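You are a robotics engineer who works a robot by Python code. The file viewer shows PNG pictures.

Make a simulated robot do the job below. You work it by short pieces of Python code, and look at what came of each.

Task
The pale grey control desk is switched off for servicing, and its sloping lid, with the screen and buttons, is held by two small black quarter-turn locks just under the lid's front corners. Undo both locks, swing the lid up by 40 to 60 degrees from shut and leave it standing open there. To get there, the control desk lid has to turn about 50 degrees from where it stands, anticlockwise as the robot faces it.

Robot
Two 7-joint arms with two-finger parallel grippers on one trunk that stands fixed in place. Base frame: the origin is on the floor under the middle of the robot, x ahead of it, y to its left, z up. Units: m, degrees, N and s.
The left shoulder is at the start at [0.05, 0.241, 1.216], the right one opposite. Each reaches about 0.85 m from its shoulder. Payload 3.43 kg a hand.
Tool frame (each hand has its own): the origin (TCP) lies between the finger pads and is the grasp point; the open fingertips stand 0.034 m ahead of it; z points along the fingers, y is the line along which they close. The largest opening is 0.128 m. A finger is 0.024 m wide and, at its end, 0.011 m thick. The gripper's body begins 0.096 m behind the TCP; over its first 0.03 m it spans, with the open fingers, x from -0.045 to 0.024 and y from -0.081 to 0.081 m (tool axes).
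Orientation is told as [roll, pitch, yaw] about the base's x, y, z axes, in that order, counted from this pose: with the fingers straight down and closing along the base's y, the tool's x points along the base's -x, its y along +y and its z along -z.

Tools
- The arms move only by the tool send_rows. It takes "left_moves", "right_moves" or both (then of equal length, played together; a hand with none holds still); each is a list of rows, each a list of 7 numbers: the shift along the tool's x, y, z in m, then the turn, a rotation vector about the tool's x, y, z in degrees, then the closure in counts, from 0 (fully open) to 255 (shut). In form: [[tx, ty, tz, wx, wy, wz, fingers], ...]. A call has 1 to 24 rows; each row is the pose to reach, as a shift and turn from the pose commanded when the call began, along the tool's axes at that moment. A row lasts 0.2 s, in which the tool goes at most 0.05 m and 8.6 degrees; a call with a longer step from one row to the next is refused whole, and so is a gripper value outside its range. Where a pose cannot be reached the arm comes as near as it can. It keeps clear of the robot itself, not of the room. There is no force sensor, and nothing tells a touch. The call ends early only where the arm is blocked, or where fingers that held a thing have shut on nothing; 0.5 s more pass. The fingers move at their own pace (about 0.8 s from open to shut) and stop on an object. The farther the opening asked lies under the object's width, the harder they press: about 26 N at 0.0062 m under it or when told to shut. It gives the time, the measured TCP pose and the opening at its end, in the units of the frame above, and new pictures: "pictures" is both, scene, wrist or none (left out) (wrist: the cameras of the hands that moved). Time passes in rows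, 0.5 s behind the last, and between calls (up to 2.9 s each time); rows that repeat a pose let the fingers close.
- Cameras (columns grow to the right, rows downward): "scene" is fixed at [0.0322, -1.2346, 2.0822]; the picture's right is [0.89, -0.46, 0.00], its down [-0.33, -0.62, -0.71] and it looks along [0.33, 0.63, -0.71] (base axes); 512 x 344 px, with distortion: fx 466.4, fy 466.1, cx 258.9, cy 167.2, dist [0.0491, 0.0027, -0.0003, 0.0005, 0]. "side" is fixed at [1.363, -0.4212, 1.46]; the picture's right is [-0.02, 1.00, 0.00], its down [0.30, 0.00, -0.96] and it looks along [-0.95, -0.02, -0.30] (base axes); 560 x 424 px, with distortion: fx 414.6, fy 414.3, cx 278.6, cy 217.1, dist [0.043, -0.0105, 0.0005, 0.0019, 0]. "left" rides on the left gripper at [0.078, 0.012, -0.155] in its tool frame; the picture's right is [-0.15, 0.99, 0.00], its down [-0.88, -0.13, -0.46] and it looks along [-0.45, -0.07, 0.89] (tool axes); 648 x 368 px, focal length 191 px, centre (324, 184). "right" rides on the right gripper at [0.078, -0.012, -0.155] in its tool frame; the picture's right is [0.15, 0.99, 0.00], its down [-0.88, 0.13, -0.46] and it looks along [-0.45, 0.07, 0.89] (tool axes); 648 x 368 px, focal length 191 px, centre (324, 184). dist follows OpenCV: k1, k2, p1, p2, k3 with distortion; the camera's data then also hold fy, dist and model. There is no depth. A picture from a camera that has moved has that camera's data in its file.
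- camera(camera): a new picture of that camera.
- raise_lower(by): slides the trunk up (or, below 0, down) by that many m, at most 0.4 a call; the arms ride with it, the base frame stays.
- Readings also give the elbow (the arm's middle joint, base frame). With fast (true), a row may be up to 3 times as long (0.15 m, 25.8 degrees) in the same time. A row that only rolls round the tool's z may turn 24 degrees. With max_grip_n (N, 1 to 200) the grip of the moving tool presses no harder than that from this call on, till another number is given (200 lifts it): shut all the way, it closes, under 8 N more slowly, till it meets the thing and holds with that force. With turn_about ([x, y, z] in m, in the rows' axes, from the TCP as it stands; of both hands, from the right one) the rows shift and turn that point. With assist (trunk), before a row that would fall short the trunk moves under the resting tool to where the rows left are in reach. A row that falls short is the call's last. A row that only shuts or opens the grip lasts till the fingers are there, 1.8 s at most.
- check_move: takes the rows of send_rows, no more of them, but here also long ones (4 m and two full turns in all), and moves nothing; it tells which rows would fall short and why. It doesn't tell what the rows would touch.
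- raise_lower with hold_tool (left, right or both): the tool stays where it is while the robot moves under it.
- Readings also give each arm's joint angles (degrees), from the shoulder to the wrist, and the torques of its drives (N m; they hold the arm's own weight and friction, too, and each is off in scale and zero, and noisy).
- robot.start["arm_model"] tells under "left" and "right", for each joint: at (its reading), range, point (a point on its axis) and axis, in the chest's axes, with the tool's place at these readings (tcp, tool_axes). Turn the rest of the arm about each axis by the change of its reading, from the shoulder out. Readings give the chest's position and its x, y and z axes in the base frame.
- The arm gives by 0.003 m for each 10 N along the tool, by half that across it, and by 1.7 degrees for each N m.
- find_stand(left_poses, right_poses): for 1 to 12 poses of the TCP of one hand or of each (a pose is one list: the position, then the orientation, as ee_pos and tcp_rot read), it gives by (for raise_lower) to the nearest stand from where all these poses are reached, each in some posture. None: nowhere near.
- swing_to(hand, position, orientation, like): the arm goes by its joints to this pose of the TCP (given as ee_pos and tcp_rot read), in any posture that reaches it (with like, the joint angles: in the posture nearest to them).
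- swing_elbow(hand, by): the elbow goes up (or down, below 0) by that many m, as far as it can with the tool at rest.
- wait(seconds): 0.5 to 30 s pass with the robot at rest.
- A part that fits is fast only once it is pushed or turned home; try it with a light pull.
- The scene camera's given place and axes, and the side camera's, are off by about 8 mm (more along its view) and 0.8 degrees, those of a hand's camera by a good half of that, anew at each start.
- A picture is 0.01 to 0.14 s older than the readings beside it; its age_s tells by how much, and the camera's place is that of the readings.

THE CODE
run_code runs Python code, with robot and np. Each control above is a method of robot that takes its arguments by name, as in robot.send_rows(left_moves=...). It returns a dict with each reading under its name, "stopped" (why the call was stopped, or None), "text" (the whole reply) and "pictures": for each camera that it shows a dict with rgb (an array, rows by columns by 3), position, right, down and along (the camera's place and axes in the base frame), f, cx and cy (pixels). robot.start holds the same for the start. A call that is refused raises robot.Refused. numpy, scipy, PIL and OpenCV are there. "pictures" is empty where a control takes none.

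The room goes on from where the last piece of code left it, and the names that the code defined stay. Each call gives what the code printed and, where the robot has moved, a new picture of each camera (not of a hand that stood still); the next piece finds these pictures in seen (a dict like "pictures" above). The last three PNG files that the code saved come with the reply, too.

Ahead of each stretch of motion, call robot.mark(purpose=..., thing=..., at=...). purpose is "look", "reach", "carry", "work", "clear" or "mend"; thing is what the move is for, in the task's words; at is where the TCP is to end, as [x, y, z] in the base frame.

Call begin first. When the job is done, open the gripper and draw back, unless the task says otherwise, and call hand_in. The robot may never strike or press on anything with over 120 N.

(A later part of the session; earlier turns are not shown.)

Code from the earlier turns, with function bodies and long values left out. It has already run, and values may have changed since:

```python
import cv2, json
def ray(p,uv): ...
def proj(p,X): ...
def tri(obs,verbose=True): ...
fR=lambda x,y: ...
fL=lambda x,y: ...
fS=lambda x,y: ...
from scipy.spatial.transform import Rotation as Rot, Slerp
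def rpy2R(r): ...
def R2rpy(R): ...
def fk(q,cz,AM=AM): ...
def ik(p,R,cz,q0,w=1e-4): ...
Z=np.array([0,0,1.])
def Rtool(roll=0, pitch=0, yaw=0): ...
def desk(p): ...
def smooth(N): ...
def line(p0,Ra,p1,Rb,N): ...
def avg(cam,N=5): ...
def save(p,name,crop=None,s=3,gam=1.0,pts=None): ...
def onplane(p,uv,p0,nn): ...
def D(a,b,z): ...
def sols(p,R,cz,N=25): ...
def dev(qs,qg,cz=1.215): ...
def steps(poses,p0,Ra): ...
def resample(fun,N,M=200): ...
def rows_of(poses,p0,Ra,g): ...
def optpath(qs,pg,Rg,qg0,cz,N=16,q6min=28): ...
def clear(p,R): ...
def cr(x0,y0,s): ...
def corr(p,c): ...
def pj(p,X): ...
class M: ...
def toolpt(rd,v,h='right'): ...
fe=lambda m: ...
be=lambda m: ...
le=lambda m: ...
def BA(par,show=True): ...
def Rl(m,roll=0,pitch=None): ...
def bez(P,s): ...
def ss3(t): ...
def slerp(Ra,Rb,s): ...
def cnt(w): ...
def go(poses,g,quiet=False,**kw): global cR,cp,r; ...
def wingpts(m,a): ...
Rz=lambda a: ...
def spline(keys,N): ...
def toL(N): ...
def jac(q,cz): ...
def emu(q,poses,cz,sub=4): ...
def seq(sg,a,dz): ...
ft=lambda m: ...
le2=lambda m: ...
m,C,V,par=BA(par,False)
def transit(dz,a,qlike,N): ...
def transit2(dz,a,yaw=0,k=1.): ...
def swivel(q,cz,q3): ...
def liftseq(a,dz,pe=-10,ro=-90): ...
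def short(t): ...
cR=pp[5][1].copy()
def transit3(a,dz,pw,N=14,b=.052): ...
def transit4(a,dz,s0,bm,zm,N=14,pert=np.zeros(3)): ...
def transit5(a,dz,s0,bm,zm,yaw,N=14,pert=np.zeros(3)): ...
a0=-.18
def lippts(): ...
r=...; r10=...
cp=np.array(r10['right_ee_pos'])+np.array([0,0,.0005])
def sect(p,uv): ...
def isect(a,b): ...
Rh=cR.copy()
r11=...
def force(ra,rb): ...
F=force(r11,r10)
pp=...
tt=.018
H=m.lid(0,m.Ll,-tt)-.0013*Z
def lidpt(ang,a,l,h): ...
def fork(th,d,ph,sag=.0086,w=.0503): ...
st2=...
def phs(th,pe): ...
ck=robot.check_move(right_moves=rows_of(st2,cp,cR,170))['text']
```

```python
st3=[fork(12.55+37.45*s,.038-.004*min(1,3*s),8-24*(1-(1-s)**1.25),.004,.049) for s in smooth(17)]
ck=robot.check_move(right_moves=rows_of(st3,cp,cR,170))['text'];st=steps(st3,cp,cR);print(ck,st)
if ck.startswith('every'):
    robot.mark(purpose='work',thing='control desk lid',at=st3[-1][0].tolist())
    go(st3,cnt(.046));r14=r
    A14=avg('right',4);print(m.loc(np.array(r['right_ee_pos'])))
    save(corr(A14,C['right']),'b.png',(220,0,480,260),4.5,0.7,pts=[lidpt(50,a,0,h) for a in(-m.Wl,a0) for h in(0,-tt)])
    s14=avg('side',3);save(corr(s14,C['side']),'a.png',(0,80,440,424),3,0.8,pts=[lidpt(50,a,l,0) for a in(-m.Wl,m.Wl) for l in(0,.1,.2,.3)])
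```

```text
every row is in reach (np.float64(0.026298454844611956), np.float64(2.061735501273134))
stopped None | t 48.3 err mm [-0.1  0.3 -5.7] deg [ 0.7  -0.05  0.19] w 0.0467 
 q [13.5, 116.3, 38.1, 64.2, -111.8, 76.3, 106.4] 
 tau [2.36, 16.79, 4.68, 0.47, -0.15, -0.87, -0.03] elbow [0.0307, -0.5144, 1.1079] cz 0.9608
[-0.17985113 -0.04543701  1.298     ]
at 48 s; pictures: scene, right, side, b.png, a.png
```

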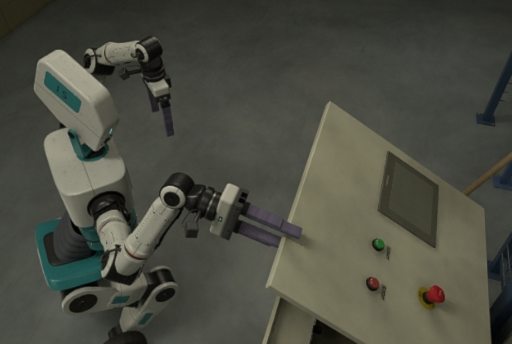

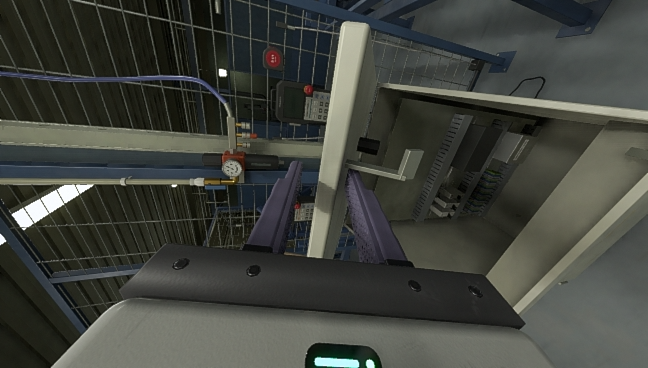

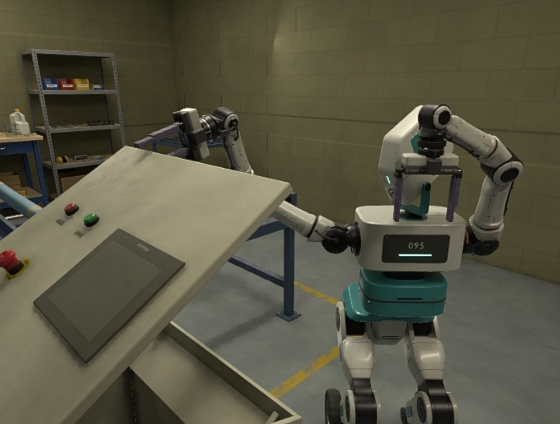

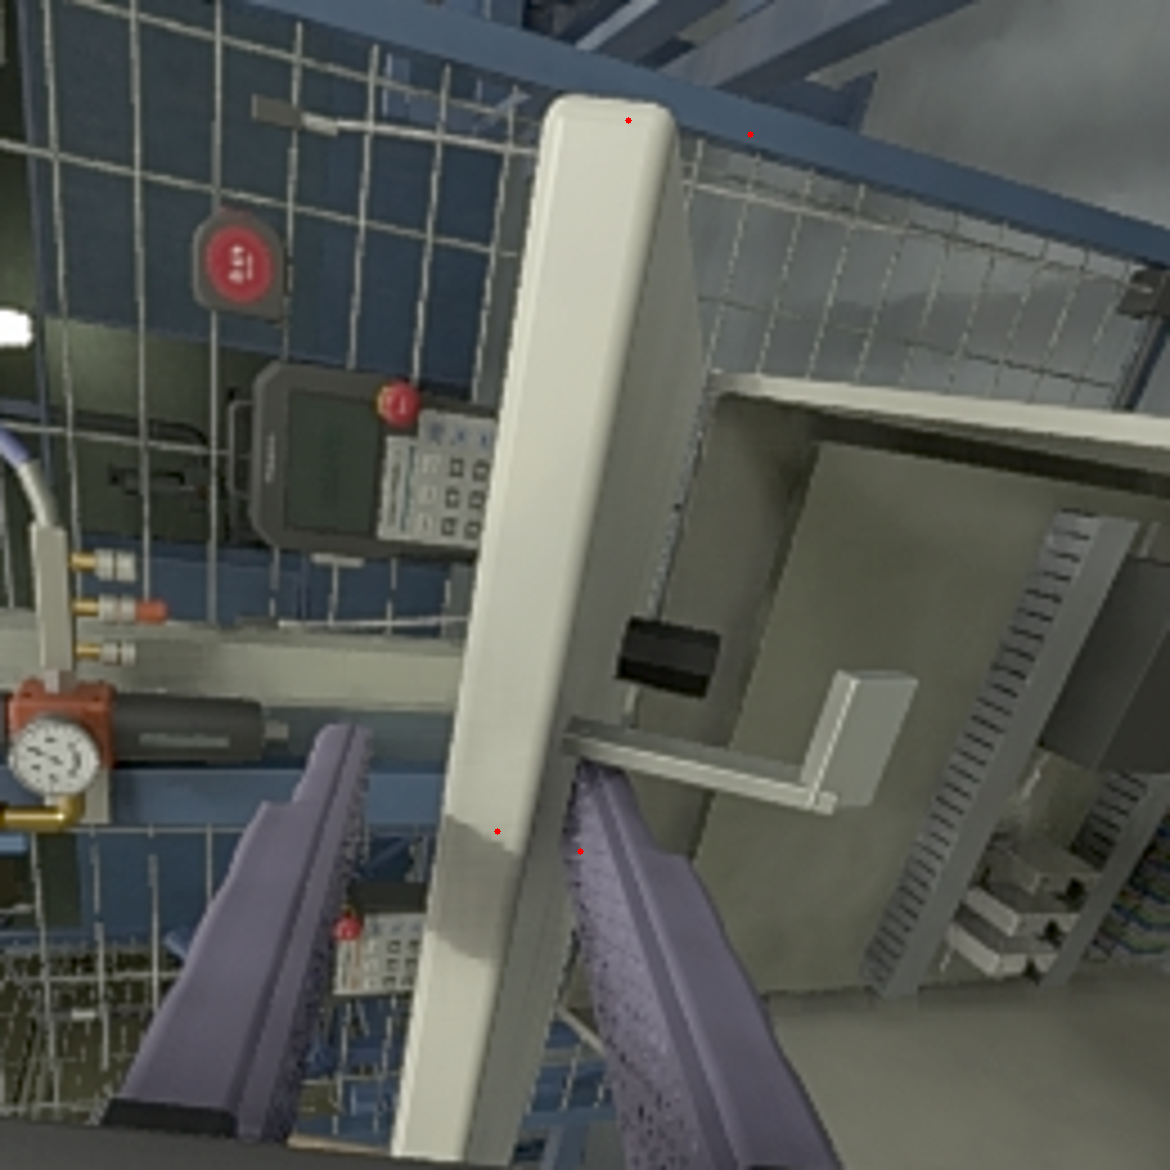

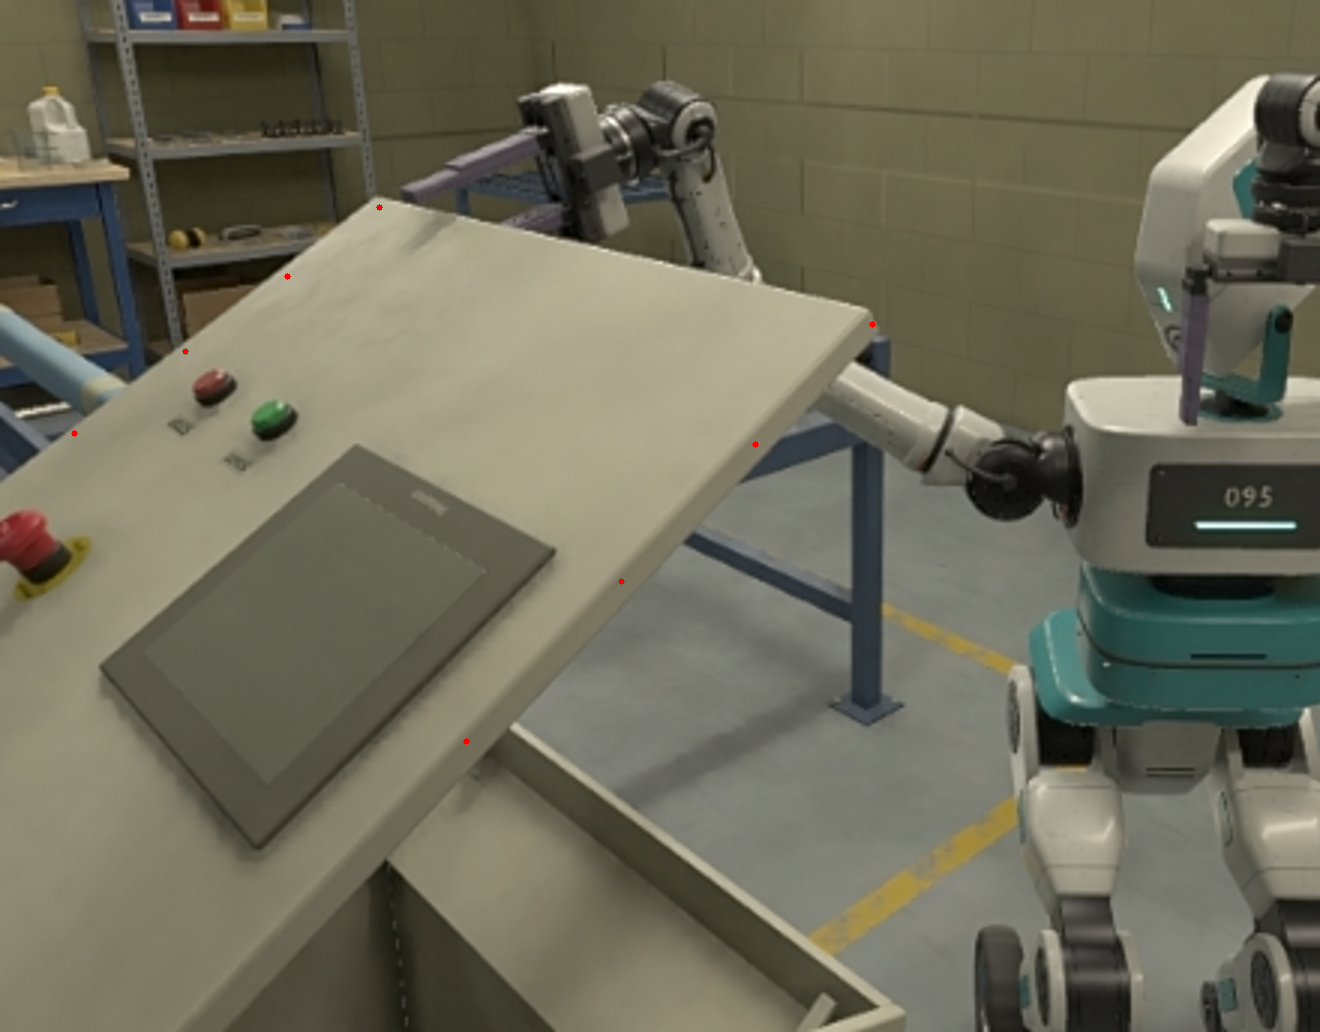

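```python
robot.mark(purpose='clear',thing='control desk lid',at=cp.tolist())
go([(cp,cR)],cnt(.08));r15=r
A15=avg('right',3);s15=avg('side',3)
save(corr(A15,C['right']),'b.png',(220,0,480,260),4,0.7,pts=[lidpt(51,a,0,h) for a in(-m.Wl,a0) for h in(0,-tt)])
save(corr(s15,C['side']),'a.png',(0,80,440,424),3,0.8,pts=[lidpt(51,a,l,0) for a in(-m.Wl,m.Wl) for l in(0,.1,.2,.3)])
```

```text
stopped None | t 49.3 err mm [-0.2 -0.6 -4.7] deg [ 0.6  -0.12  0.07] w 0.0797 
 q [13.5, 116.3, 38.1, 64.1, -111.8, 76.3, 106.3] 
 tau [3.05, 16.36, 4.53, 0.66, -0.2, -0.93, -0.02] elbow [0.0307, -0.5144, 1.1079] cz 0.9608
at 49 s; pictures: scene, right, side, b.png, a.png
```

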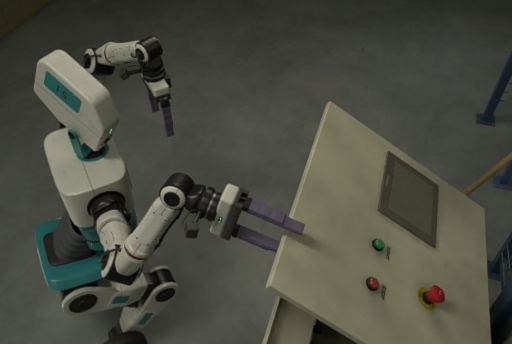

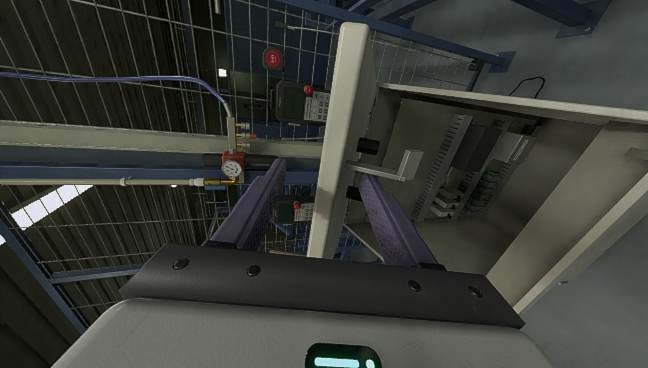

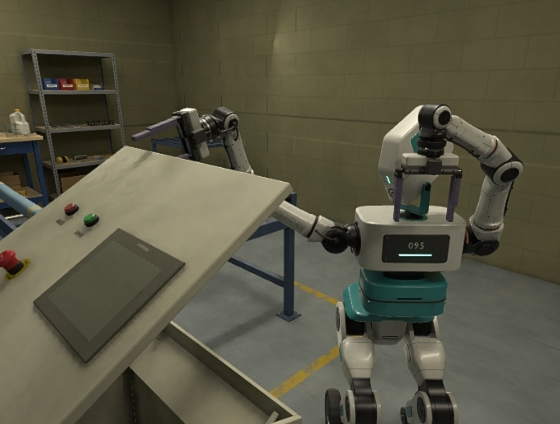

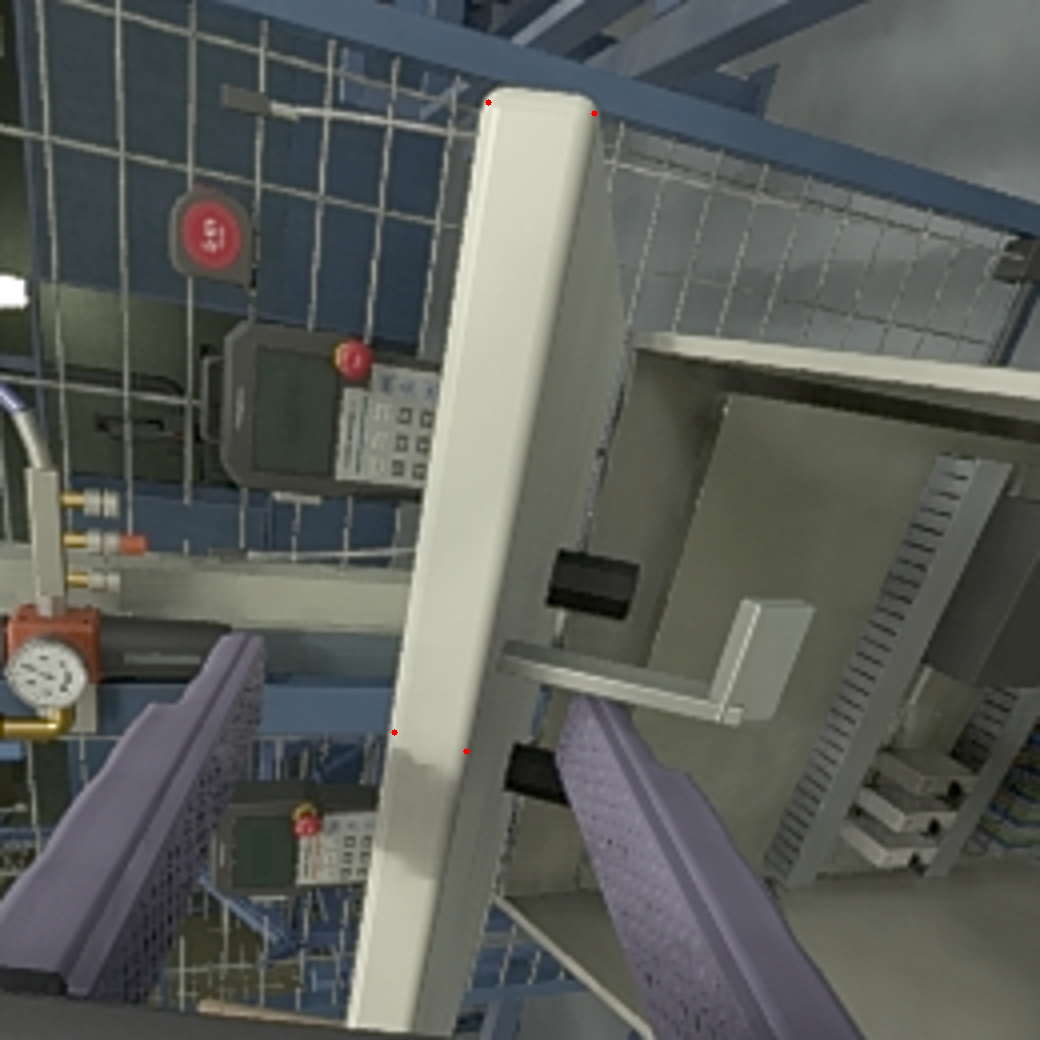

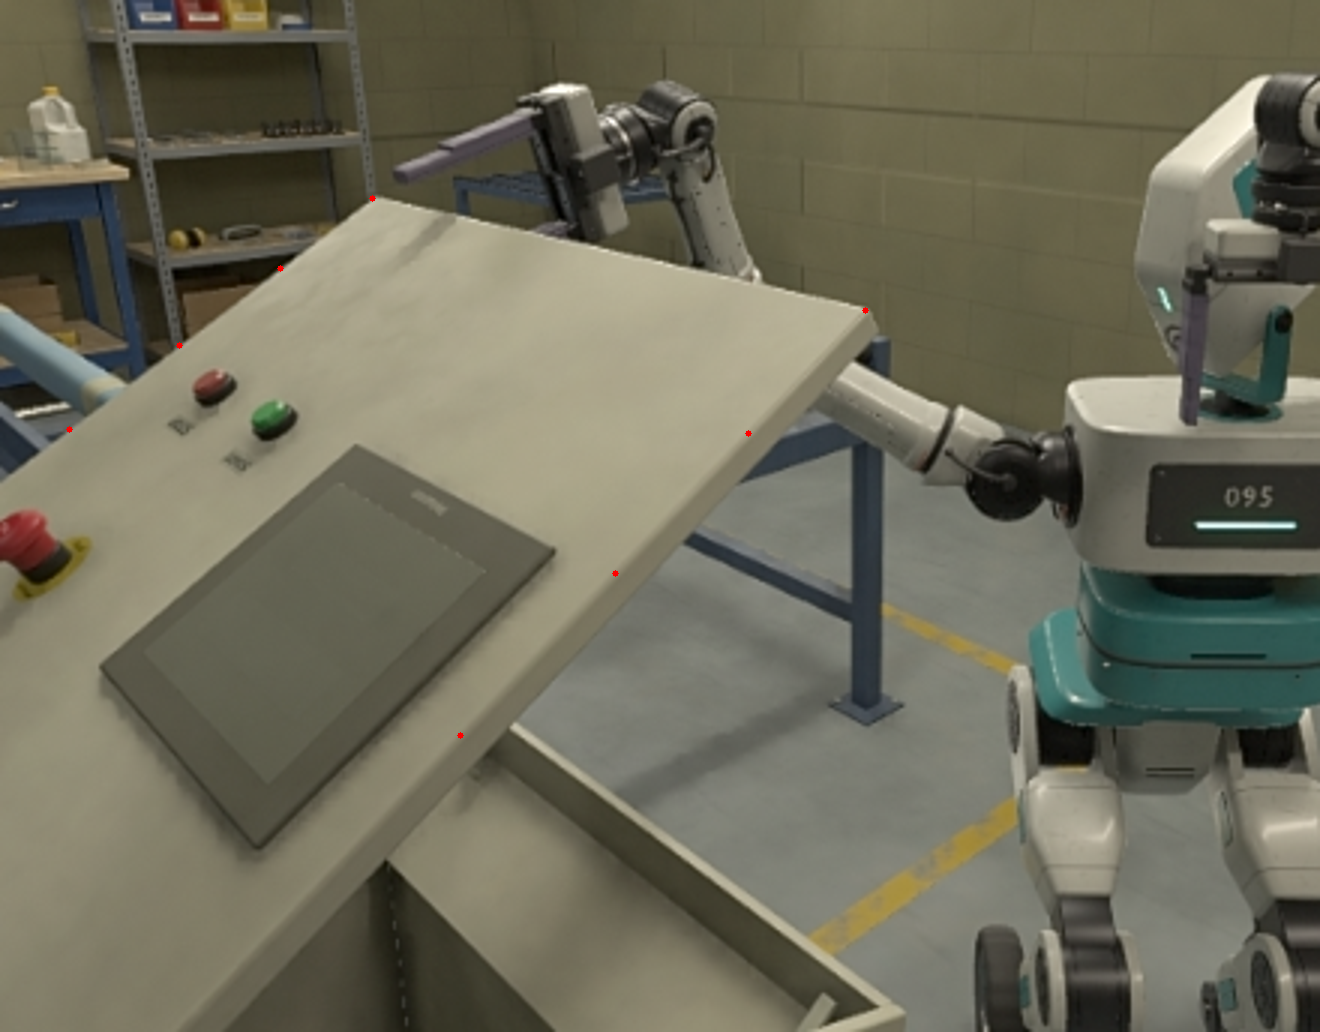

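```python
pe=cp-.14*cR[:,2]
pp=line(cp,cR,pe,cR,7)
ck=robot.check_move(right_moves=rows_of(pp,cp,cR,0))['text'];print(ck)
if ck.startswith('every'):
    robot.mark(purpose='clear',thing='control desk lid',at=pe.tolist())
    go(pp,[cnt(.08)]*3+[0]*4)
    s16=avg('side',3);c16=avg('scene',3)
    save(corr(s16,C['side']),'a.png',(0,80,440,424),3,0.8,pts=[lidpt(t,a,0,0) for a in(-m.Wl,m.Wl) for t in(40,51,60)])
    save(corr(c16,C['scene']),'b.png',None,2.5,0.8,pts=[lidpt(t,a,0,0) for a in(-m.Wl,m.Wl) for t in(40,51,60)])
    g=lambda p:cv2.cvtColor(p['rgb'][215:370,20:200],cv2.COLOR_RGB2GRAY).astype(np.float32)
    print('lid shift px',cv2.phaseCorrelate(g(s14),g(s16)))
```

```text
every row is in reach
stopped None | t 51.3 err mm [-0.4  4.4 -3.1] deg [ 0.3   0.16 -0.16] w 0.1277 
 q [28.1, 120.4, 39.4, 78.0, -109.6, 95.4, 110.6] 
 tau [0.42, 13.24, 3.39, -0.9, -0.24, -0.9, -0.03] elbow [-0.0143, -0.5008, 1.116] cz 0.9608
lid shift px ((0.009215453062040524, 0.0051073328228739), 1.0041572660870022)
at 51 s; pictures: scene, right, side, a.png, b.png
```

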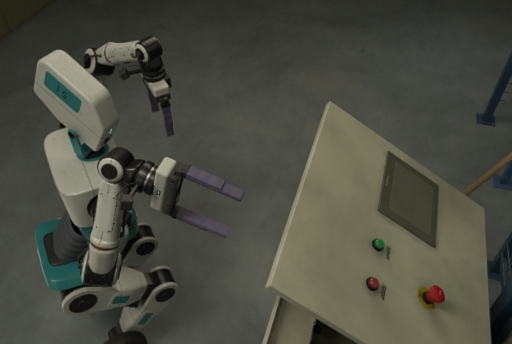

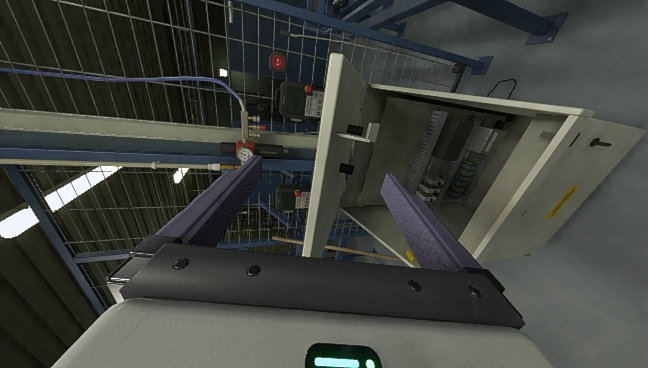

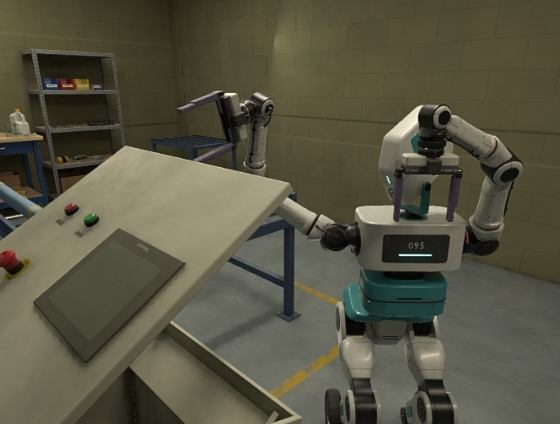

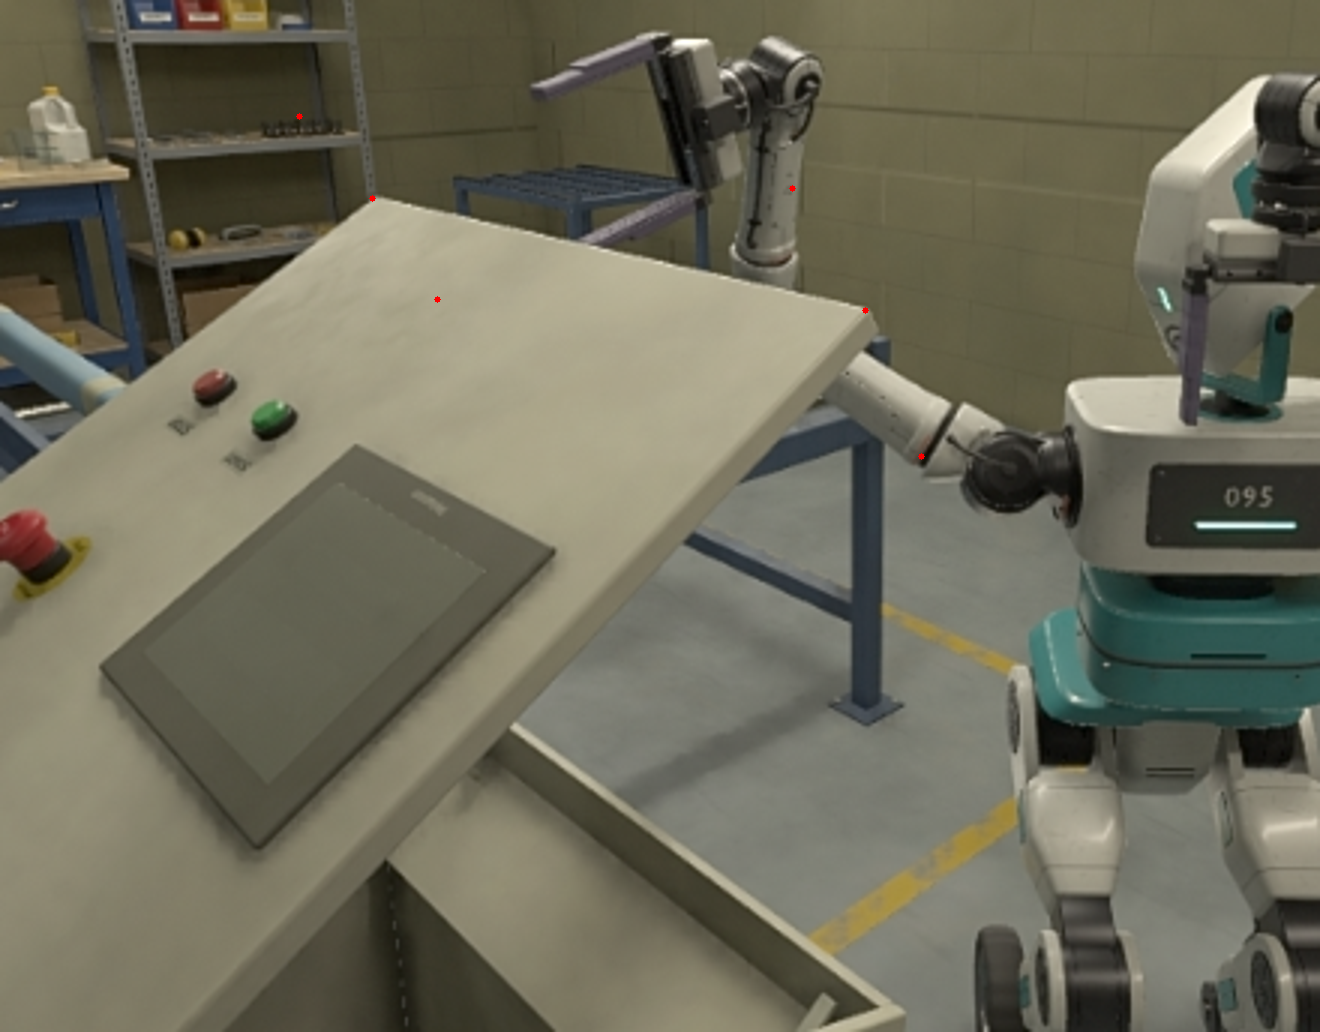

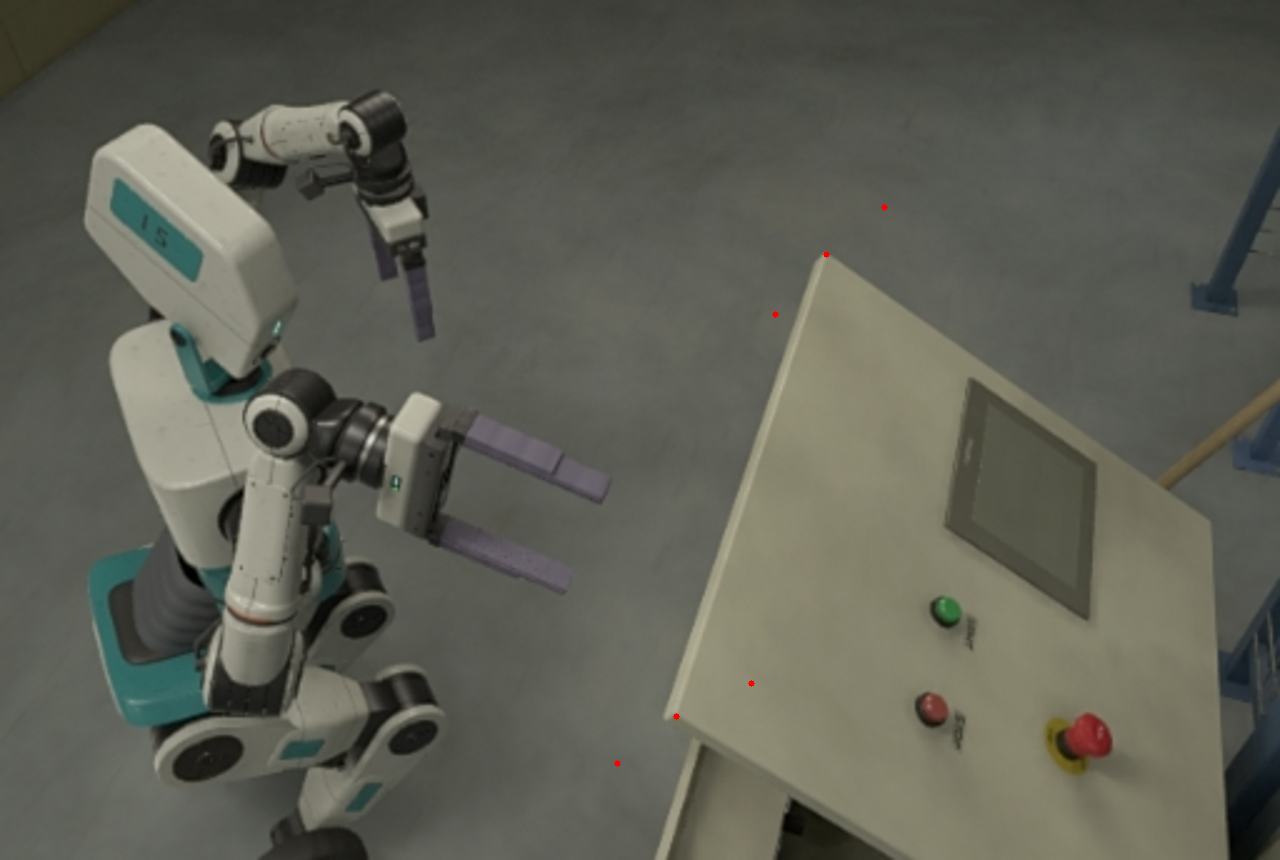

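Request:
hand_in()

```text
Handed in.
```

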